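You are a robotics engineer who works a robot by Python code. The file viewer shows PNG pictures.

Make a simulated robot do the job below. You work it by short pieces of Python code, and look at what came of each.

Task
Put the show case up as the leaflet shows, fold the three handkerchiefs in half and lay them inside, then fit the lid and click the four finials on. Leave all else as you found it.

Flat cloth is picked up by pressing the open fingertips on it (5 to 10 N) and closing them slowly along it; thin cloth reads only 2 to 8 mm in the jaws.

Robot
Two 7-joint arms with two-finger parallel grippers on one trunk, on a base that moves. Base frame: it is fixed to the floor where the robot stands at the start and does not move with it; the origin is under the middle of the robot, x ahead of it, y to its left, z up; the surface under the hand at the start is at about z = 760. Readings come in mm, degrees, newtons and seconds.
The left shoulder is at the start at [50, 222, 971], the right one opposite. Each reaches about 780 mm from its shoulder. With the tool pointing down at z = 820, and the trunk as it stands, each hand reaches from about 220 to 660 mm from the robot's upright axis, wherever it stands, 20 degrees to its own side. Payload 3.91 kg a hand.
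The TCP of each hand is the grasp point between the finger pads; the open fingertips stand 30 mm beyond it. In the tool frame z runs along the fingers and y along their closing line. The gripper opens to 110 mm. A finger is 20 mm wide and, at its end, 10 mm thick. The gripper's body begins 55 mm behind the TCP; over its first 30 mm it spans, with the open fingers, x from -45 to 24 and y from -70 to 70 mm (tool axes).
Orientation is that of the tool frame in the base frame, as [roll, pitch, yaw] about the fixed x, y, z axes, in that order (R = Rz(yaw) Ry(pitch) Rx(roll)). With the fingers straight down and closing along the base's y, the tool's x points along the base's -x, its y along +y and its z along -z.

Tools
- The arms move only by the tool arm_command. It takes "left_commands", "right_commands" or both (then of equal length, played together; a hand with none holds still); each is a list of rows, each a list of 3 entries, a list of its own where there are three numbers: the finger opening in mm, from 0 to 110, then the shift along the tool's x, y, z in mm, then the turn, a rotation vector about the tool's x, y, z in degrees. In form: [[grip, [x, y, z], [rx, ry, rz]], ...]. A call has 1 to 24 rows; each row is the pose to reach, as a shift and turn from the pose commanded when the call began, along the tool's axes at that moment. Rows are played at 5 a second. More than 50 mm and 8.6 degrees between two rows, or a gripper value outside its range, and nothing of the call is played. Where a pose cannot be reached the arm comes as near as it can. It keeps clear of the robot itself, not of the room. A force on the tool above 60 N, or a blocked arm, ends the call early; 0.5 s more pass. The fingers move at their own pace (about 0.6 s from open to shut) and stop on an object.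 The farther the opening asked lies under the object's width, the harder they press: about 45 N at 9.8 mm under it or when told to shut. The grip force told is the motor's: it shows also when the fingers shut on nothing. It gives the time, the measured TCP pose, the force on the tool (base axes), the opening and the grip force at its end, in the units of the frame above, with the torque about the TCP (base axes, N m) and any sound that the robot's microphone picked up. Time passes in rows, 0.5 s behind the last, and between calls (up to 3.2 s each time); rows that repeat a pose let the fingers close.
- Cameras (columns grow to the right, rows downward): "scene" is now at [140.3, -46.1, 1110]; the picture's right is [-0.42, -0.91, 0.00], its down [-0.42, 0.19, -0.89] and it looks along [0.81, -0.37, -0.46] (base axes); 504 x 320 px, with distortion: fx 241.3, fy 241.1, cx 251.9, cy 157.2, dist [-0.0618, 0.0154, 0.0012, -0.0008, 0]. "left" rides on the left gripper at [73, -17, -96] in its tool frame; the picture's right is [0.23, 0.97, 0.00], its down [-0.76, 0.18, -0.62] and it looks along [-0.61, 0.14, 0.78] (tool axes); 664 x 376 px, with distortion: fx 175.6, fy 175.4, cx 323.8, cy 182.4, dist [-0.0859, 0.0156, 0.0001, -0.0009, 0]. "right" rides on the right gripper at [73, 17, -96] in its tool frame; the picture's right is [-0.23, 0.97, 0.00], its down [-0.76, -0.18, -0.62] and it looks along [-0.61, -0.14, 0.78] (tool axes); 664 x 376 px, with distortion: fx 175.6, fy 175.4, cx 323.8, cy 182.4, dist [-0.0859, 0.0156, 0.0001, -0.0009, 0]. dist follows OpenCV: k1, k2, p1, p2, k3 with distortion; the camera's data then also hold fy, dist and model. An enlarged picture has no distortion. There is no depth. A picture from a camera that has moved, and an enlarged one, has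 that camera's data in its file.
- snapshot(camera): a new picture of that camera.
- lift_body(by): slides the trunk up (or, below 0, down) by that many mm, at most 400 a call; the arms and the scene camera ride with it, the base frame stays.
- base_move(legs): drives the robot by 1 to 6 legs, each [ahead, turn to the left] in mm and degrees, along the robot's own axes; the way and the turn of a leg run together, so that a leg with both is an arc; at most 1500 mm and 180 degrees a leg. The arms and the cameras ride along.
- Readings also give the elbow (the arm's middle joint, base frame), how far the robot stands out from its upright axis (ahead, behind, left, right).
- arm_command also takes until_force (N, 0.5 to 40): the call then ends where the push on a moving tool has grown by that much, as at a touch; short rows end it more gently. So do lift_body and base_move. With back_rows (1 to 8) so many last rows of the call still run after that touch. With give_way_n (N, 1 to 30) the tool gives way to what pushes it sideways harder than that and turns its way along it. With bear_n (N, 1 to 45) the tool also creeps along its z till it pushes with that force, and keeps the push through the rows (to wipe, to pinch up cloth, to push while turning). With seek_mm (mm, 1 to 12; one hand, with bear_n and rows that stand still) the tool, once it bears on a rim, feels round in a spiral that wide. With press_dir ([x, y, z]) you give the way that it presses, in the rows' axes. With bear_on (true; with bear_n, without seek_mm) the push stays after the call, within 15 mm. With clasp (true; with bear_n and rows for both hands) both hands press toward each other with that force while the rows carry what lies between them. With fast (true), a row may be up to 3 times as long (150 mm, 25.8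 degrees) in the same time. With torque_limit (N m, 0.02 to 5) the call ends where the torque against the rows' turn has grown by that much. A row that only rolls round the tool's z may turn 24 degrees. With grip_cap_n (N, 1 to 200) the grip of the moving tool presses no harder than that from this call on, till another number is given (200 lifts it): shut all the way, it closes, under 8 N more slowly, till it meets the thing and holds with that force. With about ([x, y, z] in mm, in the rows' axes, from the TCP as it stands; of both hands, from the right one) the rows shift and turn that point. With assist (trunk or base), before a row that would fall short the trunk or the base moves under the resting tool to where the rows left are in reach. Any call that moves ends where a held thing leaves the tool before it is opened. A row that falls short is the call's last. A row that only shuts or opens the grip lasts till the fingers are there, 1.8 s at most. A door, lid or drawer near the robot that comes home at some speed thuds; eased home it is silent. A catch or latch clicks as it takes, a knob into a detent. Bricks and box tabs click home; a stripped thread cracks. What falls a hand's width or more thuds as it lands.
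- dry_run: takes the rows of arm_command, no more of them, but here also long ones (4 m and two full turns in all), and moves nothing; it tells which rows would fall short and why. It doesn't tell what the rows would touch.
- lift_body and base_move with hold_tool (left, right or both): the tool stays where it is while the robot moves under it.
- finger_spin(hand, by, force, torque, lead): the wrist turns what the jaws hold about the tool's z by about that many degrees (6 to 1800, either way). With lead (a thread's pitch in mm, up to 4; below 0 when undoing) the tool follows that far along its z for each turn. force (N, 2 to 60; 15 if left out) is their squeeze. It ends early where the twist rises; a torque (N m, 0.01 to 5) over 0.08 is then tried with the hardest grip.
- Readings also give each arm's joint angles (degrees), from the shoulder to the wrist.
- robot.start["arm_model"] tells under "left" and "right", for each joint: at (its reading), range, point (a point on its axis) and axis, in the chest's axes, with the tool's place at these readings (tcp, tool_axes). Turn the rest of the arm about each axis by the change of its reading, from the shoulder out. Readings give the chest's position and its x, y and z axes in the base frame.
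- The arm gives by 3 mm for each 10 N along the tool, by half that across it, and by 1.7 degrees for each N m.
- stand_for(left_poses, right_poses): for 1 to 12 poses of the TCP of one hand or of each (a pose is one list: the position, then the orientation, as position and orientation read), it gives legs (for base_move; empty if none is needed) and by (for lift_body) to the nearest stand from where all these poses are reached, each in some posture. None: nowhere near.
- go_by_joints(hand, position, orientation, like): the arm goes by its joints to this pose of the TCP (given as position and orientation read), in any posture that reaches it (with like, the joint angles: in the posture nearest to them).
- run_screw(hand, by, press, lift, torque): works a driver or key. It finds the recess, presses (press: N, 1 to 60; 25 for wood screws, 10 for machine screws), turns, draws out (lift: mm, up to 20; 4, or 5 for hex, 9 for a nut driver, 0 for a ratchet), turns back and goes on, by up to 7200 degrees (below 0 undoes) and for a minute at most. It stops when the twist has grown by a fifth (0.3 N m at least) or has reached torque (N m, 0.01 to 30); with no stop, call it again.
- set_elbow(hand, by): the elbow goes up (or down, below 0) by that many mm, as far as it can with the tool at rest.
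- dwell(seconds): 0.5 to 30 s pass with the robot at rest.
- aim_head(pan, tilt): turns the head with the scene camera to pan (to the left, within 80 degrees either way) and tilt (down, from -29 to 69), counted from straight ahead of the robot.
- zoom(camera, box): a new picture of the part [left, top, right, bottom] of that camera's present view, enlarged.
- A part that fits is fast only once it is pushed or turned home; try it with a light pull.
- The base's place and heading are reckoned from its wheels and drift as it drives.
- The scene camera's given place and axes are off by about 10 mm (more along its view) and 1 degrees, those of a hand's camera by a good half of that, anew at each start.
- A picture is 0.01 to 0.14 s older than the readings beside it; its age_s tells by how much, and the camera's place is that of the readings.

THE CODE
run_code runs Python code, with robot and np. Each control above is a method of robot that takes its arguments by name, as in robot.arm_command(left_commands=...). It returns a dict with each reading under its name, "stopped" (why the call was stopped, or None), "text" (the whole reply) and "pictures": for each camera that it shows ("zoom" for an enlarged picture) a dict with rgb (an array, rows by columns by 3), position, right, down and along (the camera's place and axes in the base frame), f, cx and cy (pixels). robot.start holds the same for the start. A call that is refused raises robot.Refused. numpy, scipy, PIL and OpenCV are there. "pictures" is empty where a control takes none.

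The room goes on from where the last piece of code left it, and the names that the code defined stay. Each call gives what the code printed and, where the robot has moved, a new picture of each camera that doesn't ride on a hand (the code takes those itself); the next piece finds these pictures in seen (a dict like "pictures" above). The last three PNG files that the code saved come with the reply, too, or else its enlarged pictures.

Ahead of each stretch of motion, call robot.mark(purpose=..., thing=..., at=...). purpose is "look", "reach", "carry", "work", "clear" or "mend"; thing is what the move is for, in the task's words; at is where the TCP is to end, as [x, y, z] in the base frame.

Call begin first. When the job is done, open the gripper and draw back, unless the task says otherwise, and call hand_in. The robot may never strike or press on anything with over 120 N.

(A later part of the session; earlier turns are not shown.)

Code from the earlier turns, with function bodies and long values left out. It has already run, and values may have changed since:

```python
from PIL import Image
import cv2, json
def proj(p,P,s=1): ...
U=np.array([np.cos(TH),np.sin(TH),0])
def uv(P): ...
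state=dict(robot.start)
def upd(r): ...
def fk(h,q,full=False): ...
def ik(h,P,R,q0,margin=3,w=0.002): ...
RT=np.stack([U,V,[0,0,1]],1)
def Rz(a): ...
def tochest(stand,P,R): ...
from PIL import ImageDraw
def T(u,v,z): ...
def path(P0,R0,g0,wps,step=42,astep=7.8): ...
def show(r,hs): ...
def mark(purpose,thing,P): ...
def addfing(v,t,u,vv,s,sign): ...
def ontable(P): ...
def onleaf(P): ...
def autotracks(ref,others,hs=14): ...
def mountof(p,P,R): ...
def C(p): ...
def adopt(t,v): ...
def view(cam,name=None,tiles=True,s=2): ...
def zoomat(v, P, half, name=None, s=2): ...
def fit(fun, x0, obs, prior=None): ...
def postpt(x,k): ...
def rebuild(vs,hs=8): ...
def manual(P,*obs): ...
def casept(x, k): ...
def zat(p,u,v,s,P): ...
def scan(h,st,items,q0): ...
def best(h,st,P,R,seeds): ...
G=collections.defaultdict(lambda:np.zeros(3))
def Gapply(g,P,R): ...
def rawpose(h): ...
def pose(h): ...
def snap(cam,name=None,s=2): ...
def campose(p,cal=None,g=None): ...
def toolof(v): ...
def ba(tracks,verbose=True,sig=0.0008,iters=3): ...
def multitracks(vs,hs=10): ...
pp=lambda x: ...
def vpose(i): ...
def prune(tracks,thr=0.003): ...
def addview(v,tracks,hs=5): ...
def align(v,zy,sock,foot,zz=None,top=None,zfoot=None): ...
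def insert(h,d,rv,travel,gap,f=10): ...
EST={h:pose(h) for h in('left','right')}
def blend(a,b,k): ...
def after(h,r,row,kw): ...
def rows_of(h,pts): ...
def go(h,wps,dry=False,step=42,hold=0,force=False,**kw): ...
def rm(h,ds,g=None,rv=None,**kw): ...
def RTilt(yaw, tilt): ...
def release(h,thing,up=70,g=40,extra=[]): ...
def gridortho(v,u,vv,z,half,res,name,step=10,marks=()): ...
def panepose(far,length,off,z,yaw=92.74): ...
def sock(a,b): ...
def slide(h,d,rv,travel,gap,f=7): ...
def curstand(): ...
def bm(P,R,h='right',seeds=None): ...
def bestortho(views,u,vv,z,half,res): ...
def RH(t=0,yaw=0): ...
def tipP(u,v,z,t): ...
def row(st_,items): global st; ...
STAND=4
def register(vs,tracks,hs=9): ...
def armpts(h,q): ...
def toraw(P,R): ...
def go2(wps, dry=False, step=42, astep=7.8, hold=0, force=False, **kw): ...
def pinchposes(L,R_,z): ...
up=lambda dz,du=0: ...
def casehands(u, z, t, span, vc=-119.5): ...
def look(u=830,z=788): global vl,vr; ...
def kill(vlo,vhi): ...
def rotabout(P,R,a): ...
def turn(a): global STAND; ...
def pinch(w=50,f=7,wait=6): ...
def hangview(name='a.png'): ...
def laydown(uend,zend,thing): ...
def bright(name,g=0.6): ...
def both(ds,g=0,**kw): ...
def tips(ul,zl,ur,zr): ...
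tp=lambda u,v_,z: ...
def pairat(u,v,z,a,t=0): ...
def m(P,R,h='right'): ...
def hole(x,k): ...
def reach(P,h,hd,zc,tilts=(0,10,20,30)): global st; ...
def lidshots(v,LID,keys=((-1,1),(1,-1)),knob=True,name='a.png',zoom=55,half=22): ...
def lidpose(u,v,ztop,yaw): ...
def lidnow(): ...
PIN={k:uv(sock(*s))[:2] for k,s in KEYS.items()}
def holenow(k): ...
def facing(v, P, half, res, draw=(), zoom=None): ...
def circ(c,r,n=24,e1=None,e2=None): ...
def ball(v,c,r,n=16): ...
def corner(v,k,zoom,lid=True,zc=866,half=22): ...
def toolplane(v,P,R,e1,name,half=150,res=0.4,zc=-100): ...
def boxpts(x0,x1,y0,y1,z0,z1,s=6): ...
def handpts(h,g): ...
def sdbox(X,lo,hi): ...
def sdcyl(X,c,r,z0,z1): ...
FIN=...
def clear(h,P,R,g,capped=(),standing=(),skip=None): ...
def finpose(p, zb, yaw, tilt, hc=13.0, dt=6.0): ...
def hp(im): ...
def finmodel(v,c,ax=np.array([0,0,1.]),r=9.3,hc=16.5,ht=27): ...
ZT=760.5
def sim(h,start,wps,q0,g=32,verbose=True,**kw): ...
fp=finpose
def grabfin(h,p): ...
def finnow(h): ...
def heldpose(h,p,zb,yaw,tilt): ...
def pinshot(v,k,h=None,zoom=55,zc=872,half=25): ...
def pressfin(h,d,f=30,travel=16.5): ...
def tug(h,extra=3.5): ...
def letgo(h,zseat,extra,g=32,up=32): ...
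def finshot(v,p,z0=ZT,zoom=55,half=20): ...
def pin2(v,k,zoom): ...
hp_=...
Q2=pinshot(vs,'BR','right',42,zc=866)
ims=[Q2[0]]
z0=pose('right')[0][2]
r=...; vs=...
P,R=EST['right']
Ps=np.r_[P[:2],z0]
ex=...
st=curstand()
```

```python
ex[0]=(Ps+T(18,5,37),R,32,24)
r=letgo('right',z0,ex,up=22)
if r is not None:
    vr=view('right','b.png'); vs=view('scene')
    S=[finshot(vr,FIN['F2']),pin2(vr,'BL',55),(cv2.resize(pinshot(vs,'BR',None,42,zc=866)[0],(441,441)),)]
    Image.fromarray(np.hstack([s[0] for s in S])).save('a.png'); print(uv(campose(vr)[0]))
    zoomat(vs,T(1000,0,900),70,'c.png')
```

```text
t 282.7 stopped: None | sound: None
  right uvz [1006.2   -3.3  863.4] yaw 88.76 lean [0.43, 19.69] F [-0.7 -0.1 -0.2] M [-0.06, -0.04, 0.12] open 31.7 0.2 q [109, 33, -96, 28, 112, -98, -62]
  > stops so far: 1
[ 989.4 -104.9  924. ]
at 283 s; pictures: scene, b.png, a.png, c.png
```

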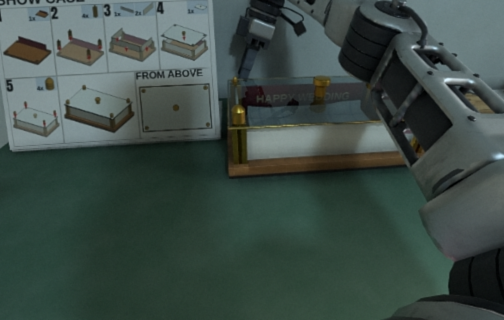

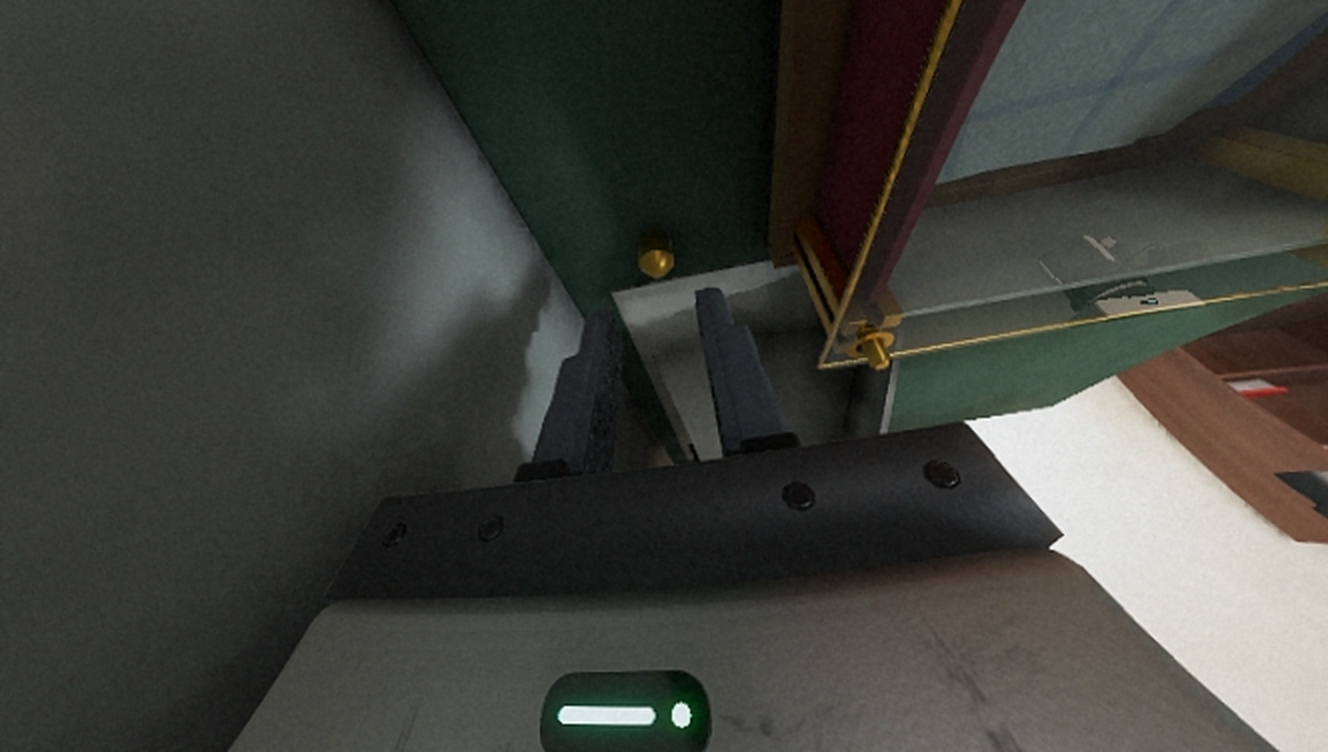

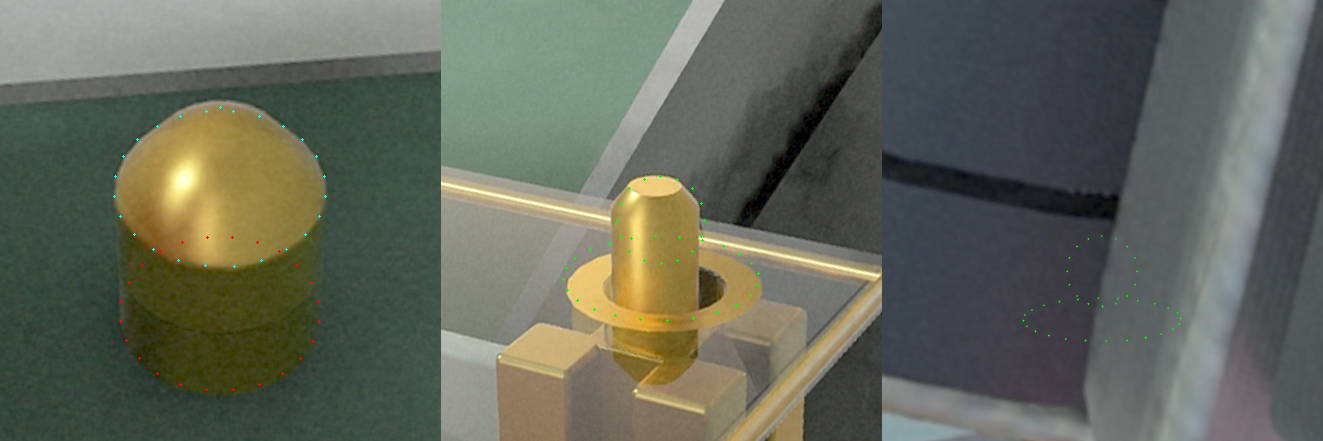

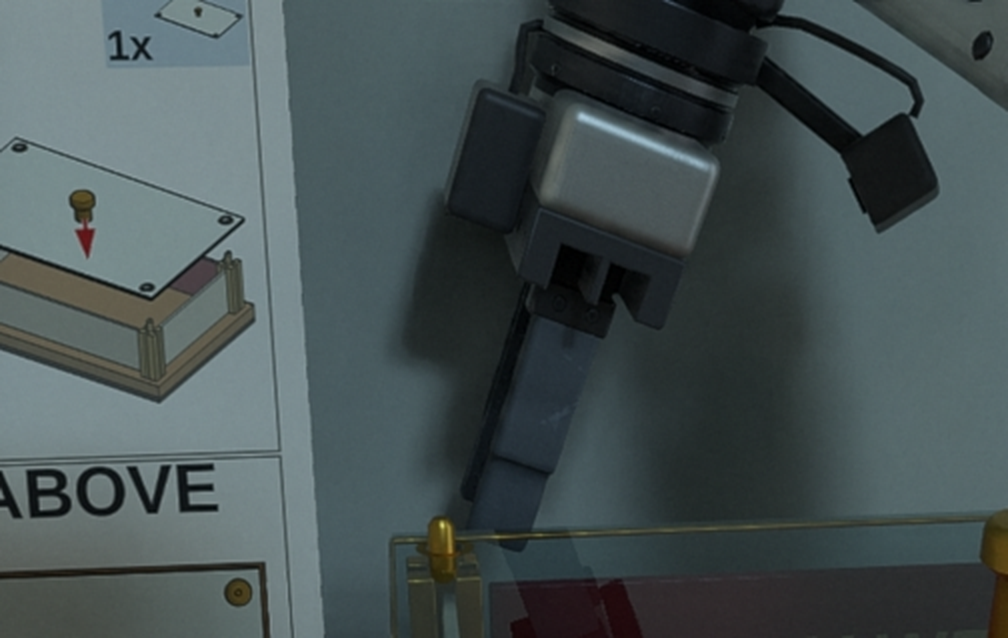

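```python
def armclear(q):
    p,r_,pts,axs=fk('right',q,True); W=np.array([Rz(st[2])@x+[st[0],st[1],st[3]] for x in pts])
    L=np.vstack([np.linspace(W[i],W[i+1],20) for i in range(1,5)])
    tops={'knob':(831.2,-121.8,886),'FR':(*PIN['FR'],882),'BR':(*PIN['BR'],882),'FL':(*PIN['FL'],882)}
    return np.round(W[3]),{k:round(float(np.linalg.norm(L-np.array(t),axis=1).min())) for k,t in tops.items()}, round(float(sdbox((L-[831.3,-121.6,0])@Rz(-1.1),(-106,-166,761),(106,166,854.5)).min()))
G2=fp(FIN['F2'],ZT,88.9,18,hc=12.5)
wps=[(*fp(FIN['F2']+[0,-9],792,88.9,18.5),31,16),(*G2,31,9)]
q,_=sim('right',EST['right'],wps,state['right_joint angles'],capped=('FL','FR','BR'))
print(armclear(state['right_joint angles']),uv(np.array(state['right_elbow'])))
qq,e=ik('right',*tochest(st,uv(G2[0]),RT.T@G2[1]),state['right_joint angles']); print(np.round(qq),armclear(qq))
```

```text
[1007.   13.  828.] (4.3, 'wall') 21 [109, 33, -108, 33, 121, -91, -61]
   [1007.   22.  796.] (4.3, 'wall') 26 [106, 34, -105, 37, 118, -87, -59]
(array([ 742., -155.,  959.]), {'knob': 99, 'FR': 137, 'BR': 191, 'FL': 199}, 95) [ 742.5 -154.   958. ]
[103.  35. -96.  37. 111. -90. -58.] (array([ 749., -160.,  929.]), {'knob': 60, 'FR': 119, 'BR': 174, 'FL': 191}, 69)
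at 283 s; pictures: none, as the robot has not moved
```

```python
def swivel(q,P,R,n=14,sg=1):
    out=[]; Pc,Rc=tochest(st,uv(P),RT.T@R); q,_=ik('right',Pc,Rc,q); last=None
    for i in range(n):
        out.append(q); p,r,pts,axs=fk('right',q,True); J=np.vstack([np.cross(axs,p-pts).T,axs.T*200]); nn=np.linalg.svd(J)[2][-1]
        if nn[2]*sg>0: nn=-nn
        q,e=ik('right',Pc,Rc,q+nn*12)
    return out
for P,R in (EST['right'],G2):
    for q in swivel(np.array(state['right_joint angles']),P,R,8): print(np.round(q).astype(int).tolist(),armclear(q))
    print()
zoomat(vs,T(790,-130,930),110,'a.png'); bright('a.png')
```

```text
[109, 33, -95, 29, 112, -98, -62] (array([ 742., -155.,  959.]), {'knob': 98, 'FR': 136, 'BR': 190, 'FL': 199}, 95)
[112, 33, -104, 29, 119, -96, -63] (array([ 740., -155.,  966.]), {'knob': 105, 'FR': 140, 'BR': 195, 'FL': 202}, 101)
[114, 32, -113, 29, 127, -94, -64] (array([ 738., -154.,  972.]), {'knob': 111, 'FR': 145, 'BR': 200, 'FL': 203}, 107)
[116, 31, -122, 29, 134, -93, -66] (array([ 736., -152.,  979.]), {'knob': 118, 'FR': 150, 'BR': 206, 'FL': 205}, 113)
[117, 30, -131, 29, 142, -92, -67] (array([ 733., -149.,  985.]), {'knob': 124, 'FR': 156, 'BR': 211, 'FL': 205}, 119)
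[119, 29, -139, 29, 150, -90, -69] (array([ 731., -145.,  991.]), {'knob': 129, 'FR': 163, 'BR': 217, 'FL': 205}, 124)
[120, 28, -144, 29, 154, -90, -70] (array([ 730., -142.,  994.]), {'knob': 132, 'FR': 166, 'BR': 221, 'FL': 204}, 127)
[120, 28, -144, 29, 154, -90, -70] (array([ 730., -142.,  994.]), {'knob': 132, 'FR': 166, 'BR': 220, 'FL': 205}, 127)

[103, 35, -96, 37, 111, -90, -58] (array([ 749., -160.,  929.]), {'knob': 60, 'FR': 119, 'BR': 174, 'FL': 191}, 69)
[106, 34, -105, 37, 118, -87, -59] (array([ 747., -159.,  939.]), {'knob': 68, 'FR': 124, 'BR': 179, 'FL': 193}, 78)
[108, 33, -114, 37, 126, -85, -60] (array([ 745., -157.,  949.]), {'knob': 76, 'FR': 130, 'BR': 184, 'FL': 194}, 86)
[111, 32, -123, 37, 133, -83, -62] (array([ 743., -154.,  958.]), {'knob': 84, 'FR': 137, 'BR': 191, 'FL': 194}, 95)
[113, 31, -131, 37, 141, -82, -64] (array([ 740., -150.,  966.]), {'knob': 91, 'FR': 145, 'BR': 198, 'FL': 194}, 102)
[115, 29, -140, 37, 148, -80, -66] (array([ 738., -144.,  974.]), {'knob': 98, 'FR': 153, 'BR': 205, 'FL': 192}, 110)
[116, 28, -144, 37, 152, -79, -67] (array([ 736., -140.,  978.]), {'knob': 102, 'FR': 158, 'BR': 209, 'FL': 191}, 113)
[116, 28, -144, 37, 152, -79, -67] (array([ 736., -140.,  978.]), {'knob': 102, 'FR': 158, 'BR': 209, 'FL': 191}, 113)
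at 283 s; pictures: a.png
```

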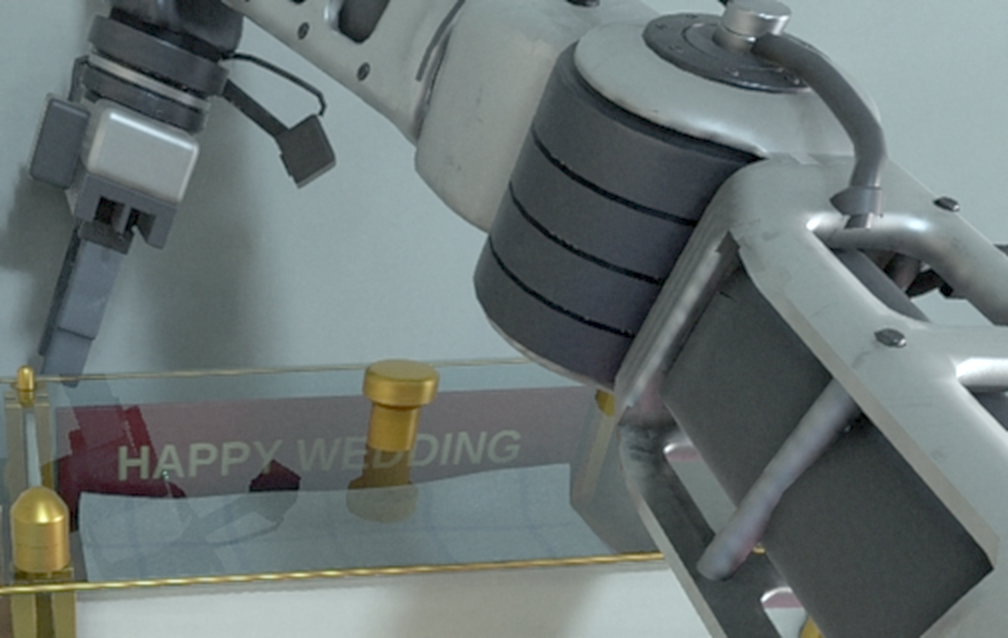

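```python
mark('reach','finial',G2[0])
r=upd(robot.set_elbow(hand='right',by=27)); show(r,['right']); print(uv(np.array(state['right_elbow'])))
r=go('right',wps[:1])
print(uv(np.array(state['right_elbow'])),armclear(state['right_joint angles']))
vs=view('scene'); zoomat(vs,T(790,-130,930),110,'a.png'); bright('a.png'); vr=view('right','b.png')
```

```text
t 284.0 stopped: None | sound: None
  right uvz [1005.9   -2.7  864.3] yaw 88.86 lean [0.49, 19.68] F [-0.5 -1.5  0.9] M [0.16, 0.11, -0.03] open 31.7 0.0 q [118, 30, -131, 28, 143, -92, -67]
  > stops so far: 1
[ 733.4 -146.7  985. ]
t 284.9 stopped: None | sound: None
  right uvz [1007.2   12.8  827.9] yaw 88.76 lean [0.3, 18.27] F [0.2 0.8 1.2] M [-0.21, 0.05, 0.13] open 31.7 0.0 q [112, 32, -118, 33, 130, -89, -63]
  > stops so far: 1
[ 741.5 -151.1  964. ] (array([ 741., -152.,  964.]), {'knob': 97, 'FR': 142, 'BR': 196, 'FL': 198}, 100)
at 285 s; pictures: scene, a.png, b.png
```

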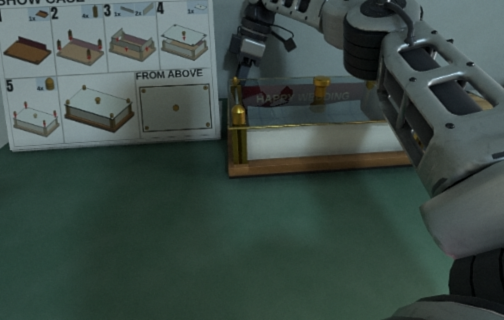

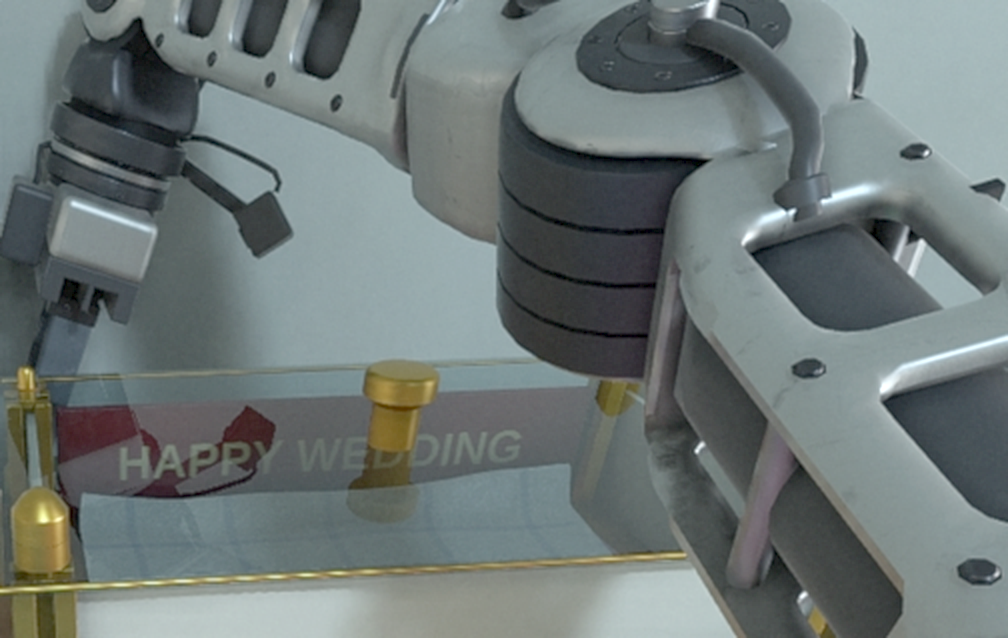

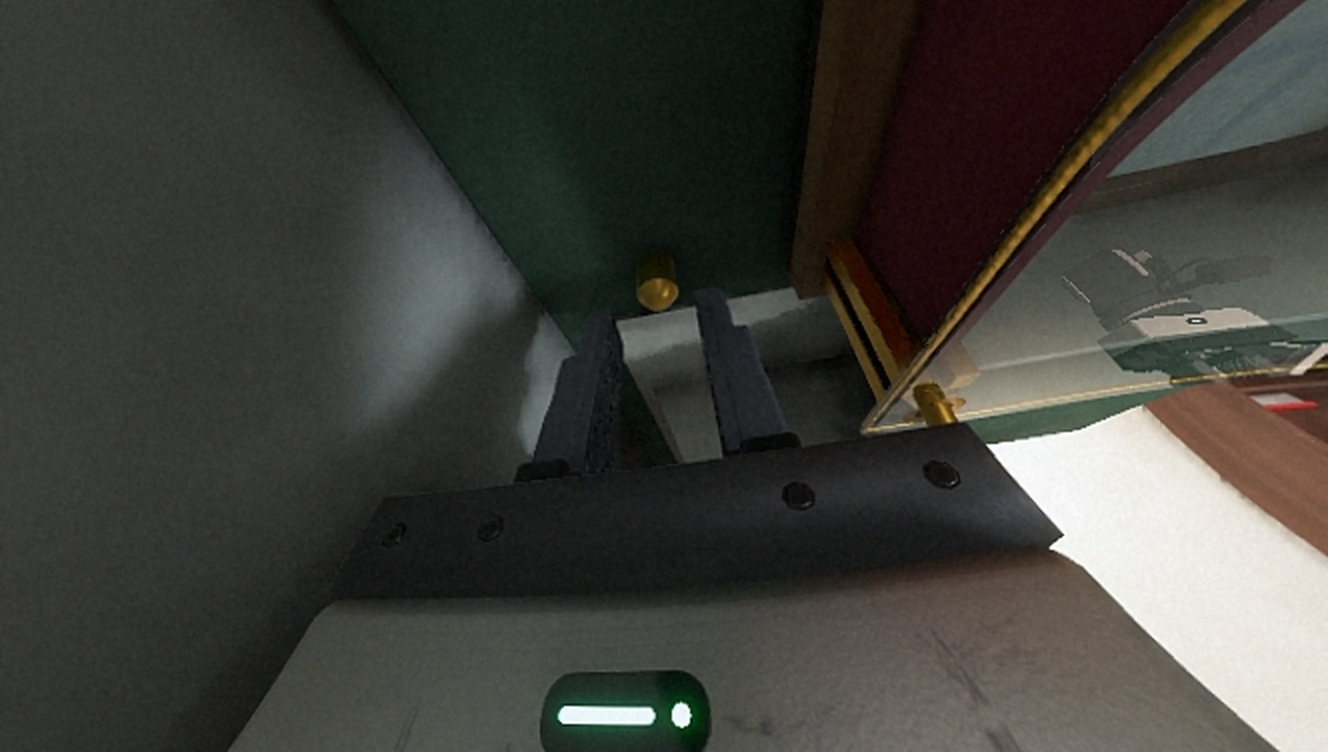

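```python
zt=vs['tiles'][-1]
p,r_,pts,axs=fk('right',state['right_joint angles'],True); E=np.array(state['right_elbow']); E=Gapply(G[STAND],E,np.eye(3))[0]
ax=RT@Rz(st[2])@axs[3]; ax=ax*np.sign(ax[2]); print('elbow axis',RT.T@ax)
I=Image.open('a.png'); D=ImageDraw.Draw(I); e1=np.cross(ax,U); e1/=np.linalg.norm(e1); e2=np.cross(ax,e1)
for hgt,col in((-45,(255,0,0)),(45,(0,255,0))):
    for X in circ(E+ax*hgt,42,40,e1,e2)+[E+ax*hgt]:
        x,y=proj(C(zt),X)[0]*2; D.ellipse([x-2,y-2,x+2,y+2],fill=col)
I.save('a.png')
print(robot.dry_run(right_commands=rows_of('right',path(*EST['right'],31,[(*G2,31,17)],42)))['text'])
```

```text
elbow axis [-0.3  0.3  0.9]
every row is in reach
at 285 s; pictures: scene, a.png
```

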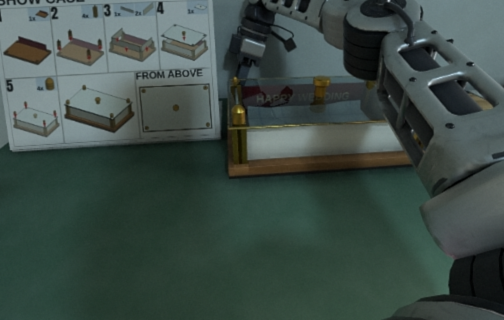

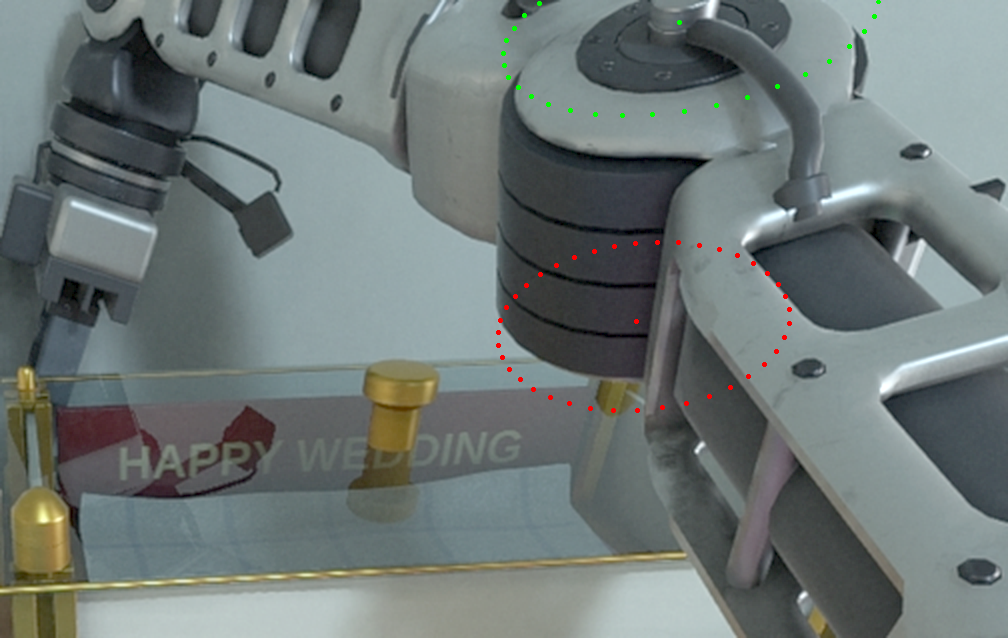

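```python
r=go('right',[(*G2,31,11)],until_force=10)
print(uv(np.array(state['right_elbow'])),armclear(state['right_joint angles']))
vr=view('right','b.png'); Image.fromarray(finshot(vr,FIN['F2'])[0]).save('a.png')
```

```text
t 286.6 stopped: None | sound: None
  right uvz [1006.8   21.8  795.4] yaw 88.76 lean [0.19, 17.9] F [-1.6 -1.4  0.3] M [0.18, -0.04, 0.21] open 31.7 0.1 q [109, 33, -117, 37, 129, -85, -61]
  > stops so far: 1
[ 744.8 -154.2  951.1] (array([ 744., -156.,  952.]), {'knob': 79, 'FR': 133, 'BR': 187, 'FL': 194}, 89)
at 287 s; pictures: scene, b.png, a.png
```

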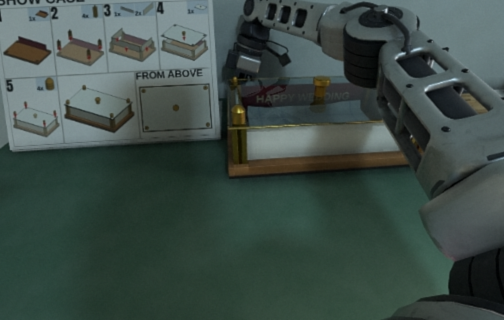

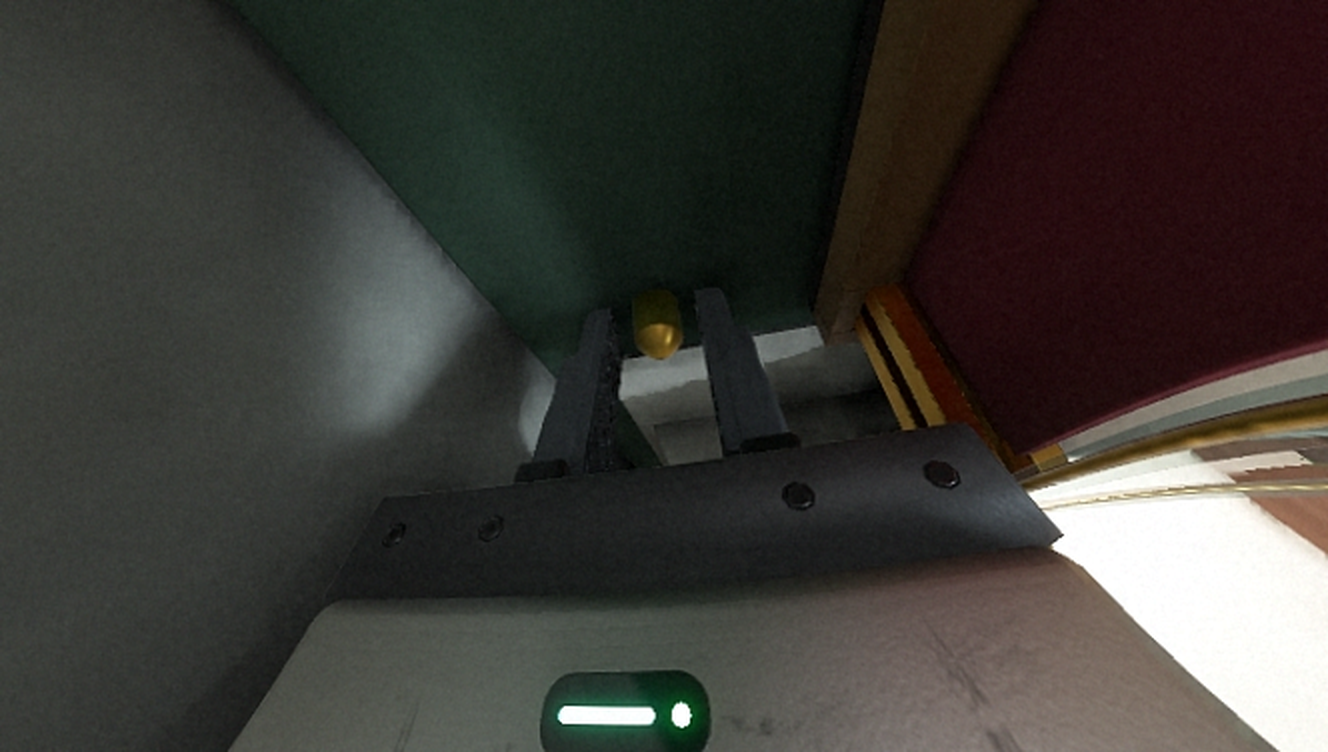

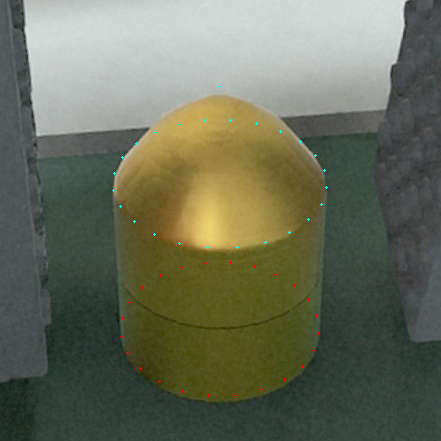

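```python
r=grabfin('right',FIN['F2']+[0,-0.5])
if 16<state['right_opening']<21:
    tgt=hp_(PIN['BL']+[-0.5,0],871,85,18); mark('carry','finial',tgt[0]-[0,0,17])
    wps=[(*hp_(FIN['F2']+[0,-9],792,88.9,18.5),0,16),(*hp_(FIN['F2']+[-1,-22],830,88.9,20),0,40),(*hp_(FIN['F2']+[-12,-30],874,87,21),0,26),(*hp_(PIN['BL']+[16,-7],879,85,18),0,36),(*tgt,0,12)]
    sim('right',EST['right'],wps,state['right_joint angles'],g=18,skip='BL',capped=('FL','FR','BR'))
    r=go('right',wps,hold=1)
    vr=view('right','b.png'); vs=view('scene'); print(uv(finnow('right')[0]))
    Q1=pinshot(vr,'BL','right'); Q2=pinshot(vs,'BL','right',42); Image.fromarray(np.hstack([Q1[0],Q2[0]])).save('a.png')
    print(uv(campose(vr)[0]),uv(campose(vs)[0]),armclear(state['right_joint angles']))
```

```text
t 287.5 stopped: None | sound: None
  right uvz [1006.9   21.9  796.4] yaw 88.76 lean [0.19, 17.9] F [-1.4 -1.4  0. ] M [0.26, -0.02, 0.2] open 17.4 45.6 q [110, 33, -117, 37, 129, -85, -61]
  > left_mean force: [0.45, -0.84, 1.41]
  > right_mean force: [-1.75, -0.86, 0.02]
  > stops so far: 1
foot in tool [ 4.4  0.  36.3]
   [1007.   13.  828.] (4.3, 'wall') 24 [110, 33, -108, 33, 122, -91, -61]
   [1006.   -1.  866.] (4.5, 'wall') 19 [112, 32, -108, 28, 122, -96, -64]
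   [995.  -9. 910.] (7.9, 'wall') 17 [119, 32, -113, 28, 127, -98, -62]
   [940.  13. 915.] (27.3, 'leaf') 19 [126, 41, -112, 57, 123, -93, -42]
   [923.  20. 907.] (21.8, 'leaf') 23 [127, 43, -112, 64, 123, -91, -38]
t 290.1 stopped: None | sound: None
  right uvz [922.5  20.6 906.9] yaw 85.16 lean [1.48, 17.45] F [-0.2  0.2  0.7] M [-0.13, -0.04, 0.21] open 17.4 44.8 q [130, 42, -119, 64, 127, -89, -40]
  > stops so far: 1
[923.1  27.5 871. ]
[899.5 -77.2 971.5] [ 429.5   44.1 1018.2] (array([ 706., -220., 1017.]), {'knob': 171, 'FR': 145, 'BR': 237, 'FL': 251}, 150)
at 290 s; pictures: scene, b.png, a.png
```

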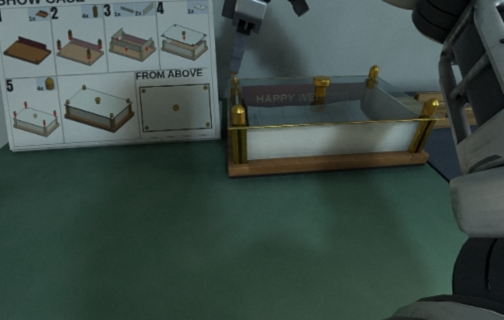

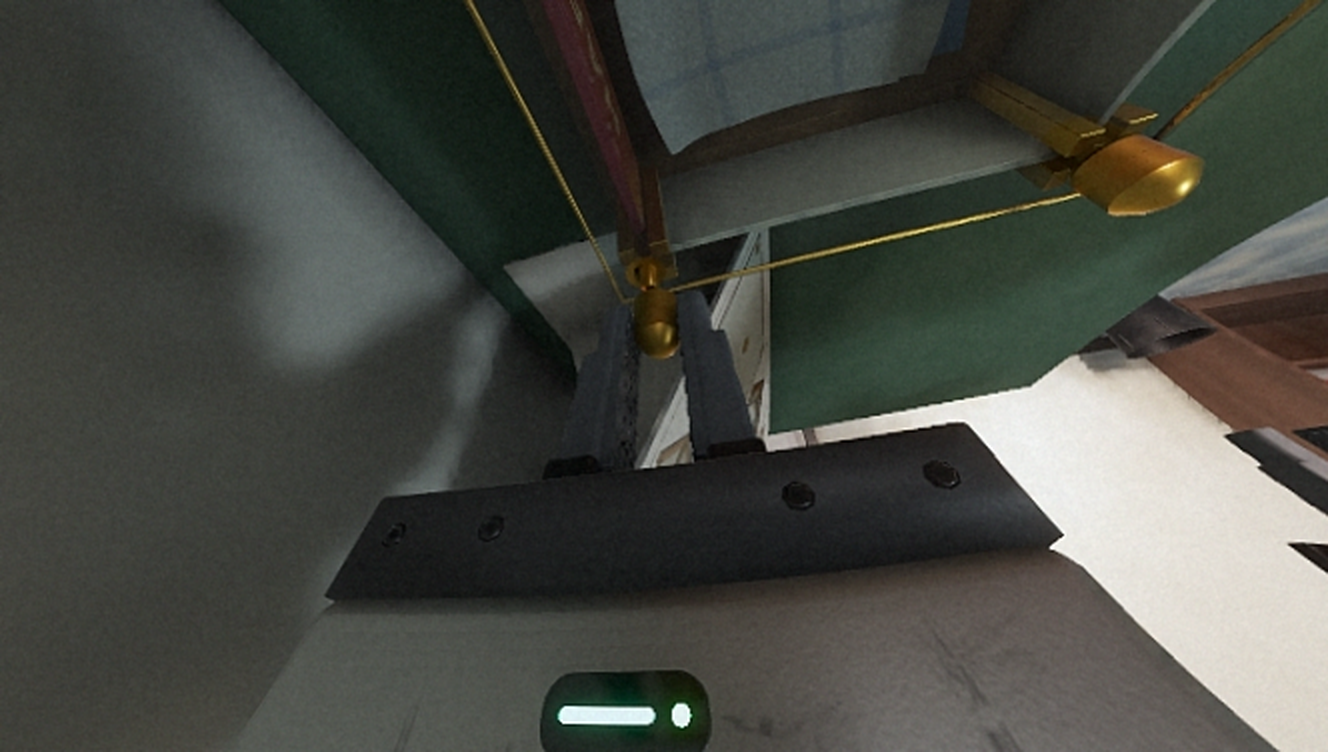

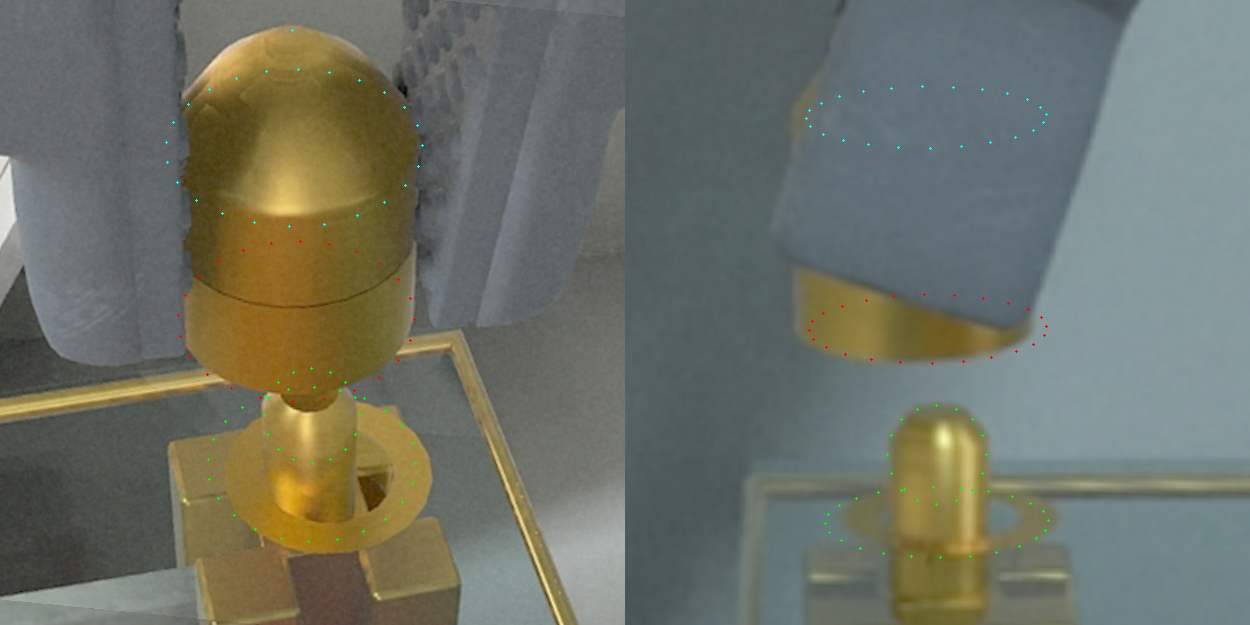

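```python
r=pressfin('right',(0.25,-2.3))
vs=view('scene'); Q2=pinshot(vs,'BL','right',42,zc=866); ims=[Q2[0]]
z0=pose('right')[0][2]
if 'snap' in r['text']:
    r=tug('right',2.6); print(pose('right')[0][2]-z0)
    vs=view('scene'); ims.append(pinshot(vs,'BL','right',42,zc=866)[0])
Image.fromarray(np.hstack(ims)).save('a.png')
```

```text
t 292.6 stopped: None | sound: None
  right uvz [922.5  18.2 890.1] yaw 85.46 lean [2.18, 18.54] F [ 0.6 -1.5 23.8] M [0.21, -0.11, 0.26] open 17.4 44.9 q [130, 44, -120, 68, 127, -85, -40]
  > heard: snap
  > stops so far: 1
foot [923.6  25.7 854.3] cmd z 874.9161223632004
t 293.7 stopped: None | sound: None
  right uvz [923.6  18.1 891.2] yaw 85.16 lean [1.37, 17.37] F [ 0.  -0.3 -4.1] M [0.05, 0.16, 0.14] open 17.4 45.5 q [129, 44, -119, 66, 127, -87, -39]
  > left_mean force: [0.47, -0.74, 1.57]
  > right_mean force: [-0.07, -0.22, -3.54]
  > stops so far: 1
1.1000000000000227
at 294 s; pictures: scene, a.png
```

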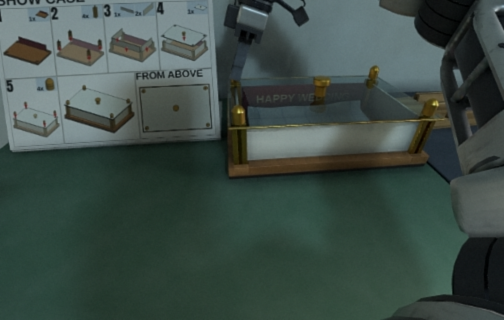

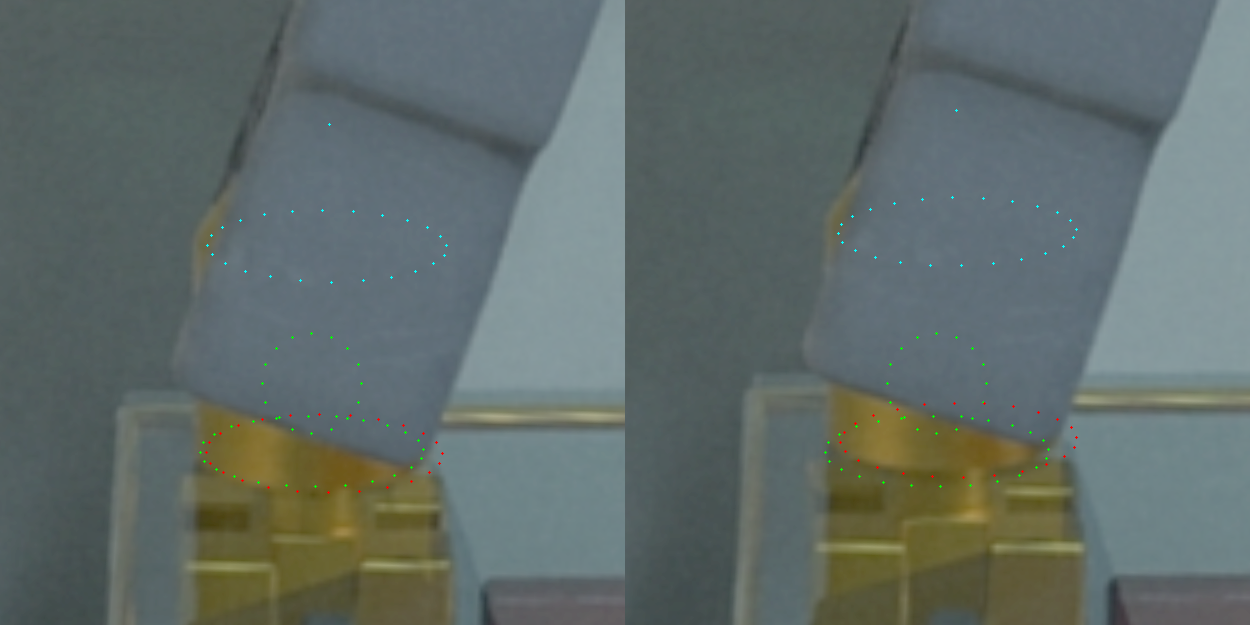

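```python
P,R=EST['right']; Ps=np.r_[P[:2],z0]
ex=[(Ps+T(-8,-14,45),R,32,24),(T(640,-30,930),RTilt(45,24),32,42)]
sim('right',(Ps+[0,0,28],R),ex,state['right_joint angles'],capped=tuple(PIN))
r=letgo('right',z0,ex,up=28)
vs=view('scene'); vr=view('right','b.png')
zoomat(vs,T(810,-120,825),125,'c.png'); bright('c.png',0.75)
ims=[cv2.resize(pinshot(vs,k,None,42,zc=862,half=28)[0],(400,400)) for k in ('FL','BL','BR','FR')]
ims2=[cv2.resize(facing(vs,T(*PIN[k],800),28,0.1,(),42)[0],(400,400)) for k in ('FL','BL','BR','FR')]
Image.fromarray(np.vstack([np.hstack(ims),np.hstack(ims2)])).save('a.png')
```

```text
[915.   4. 935.] (16.4, 'BL') 21 [132, 43, -116, 63, 126, -94, -39]
   [640. -30. 930.] (26.1, 'BL') 11 [143, 67, -84, 133, 125, -99, 56]
t 297.4 stopped: None | sound: None
  right uvz [639.8 -30.9 929.3] yaw 45.16 lean [17.17, 16.56] F [-0.7  1.   0.3] M [-0.16, 0.14, 0.17] open 32.2 0.1 q [153, 67, -94, 134, 126, -96, 54]
  > stops so far: 1
at 297 s; pictures: scene, b.png, c.png, a.png
```

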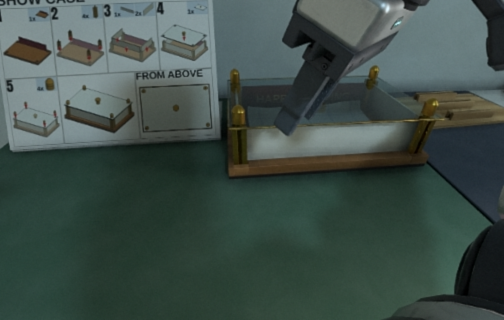

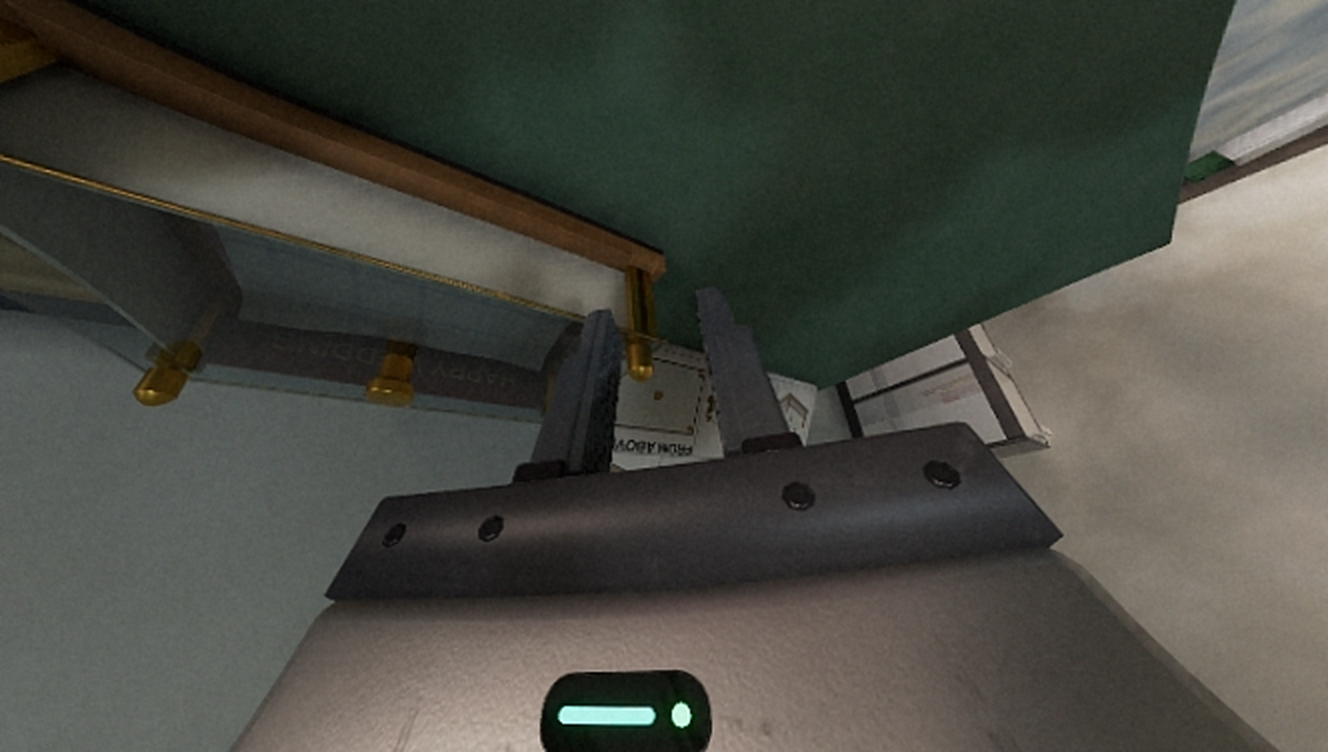

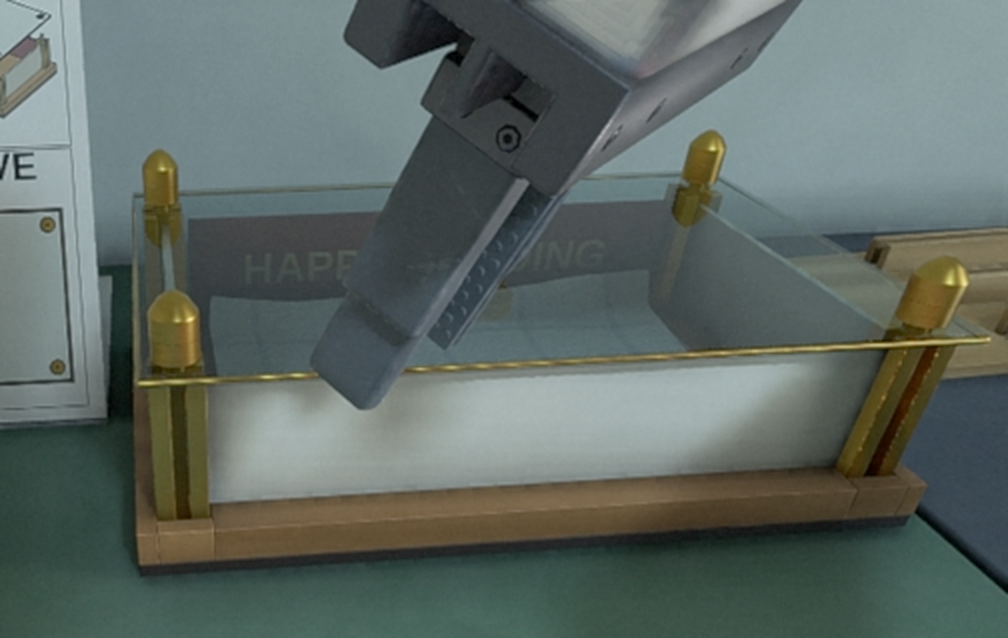

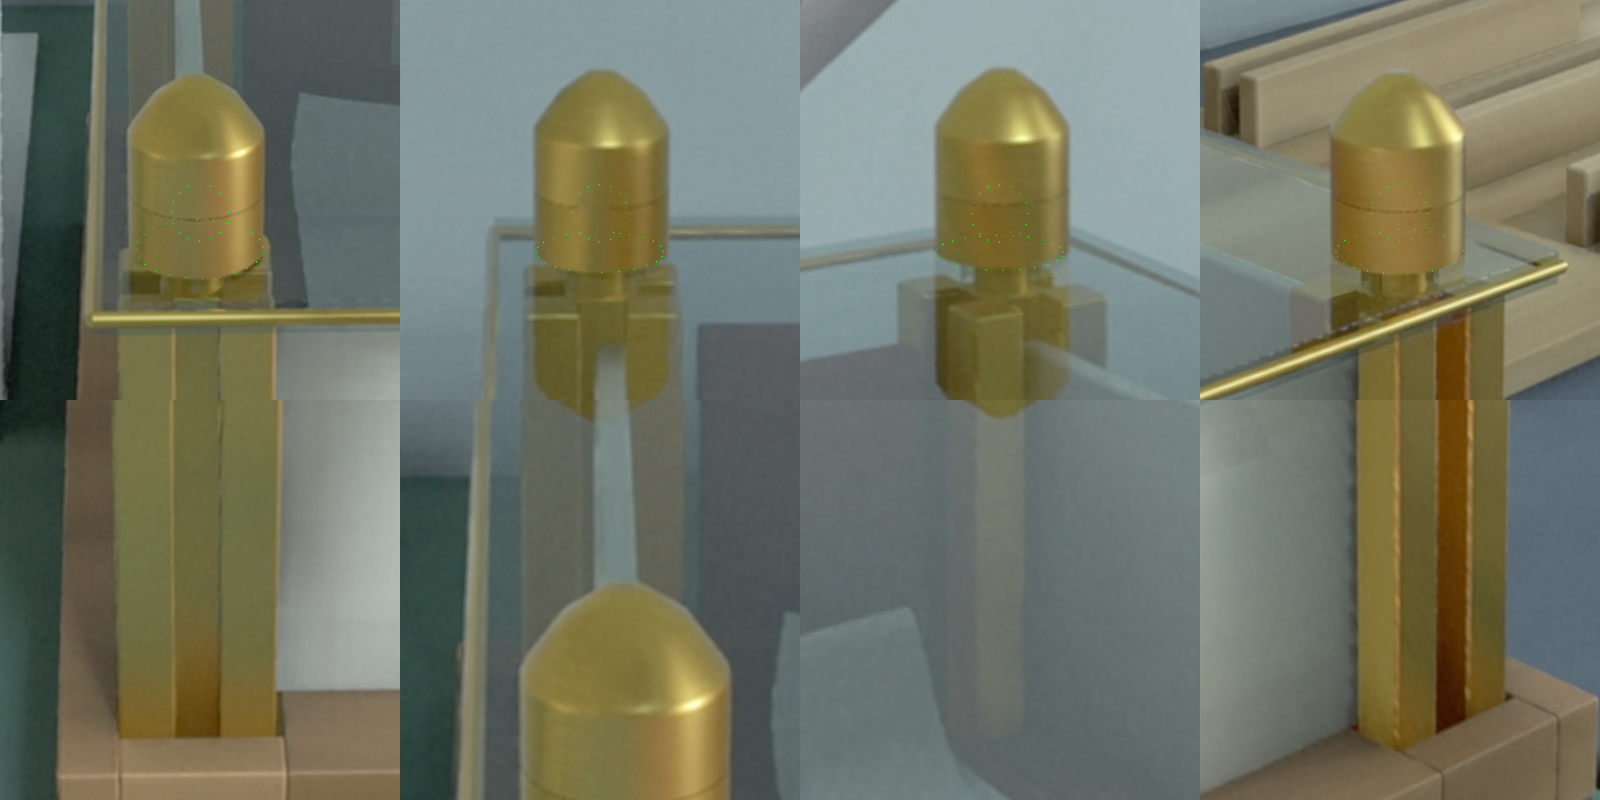

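Request:
hand_in()

```text
Handed in.
```

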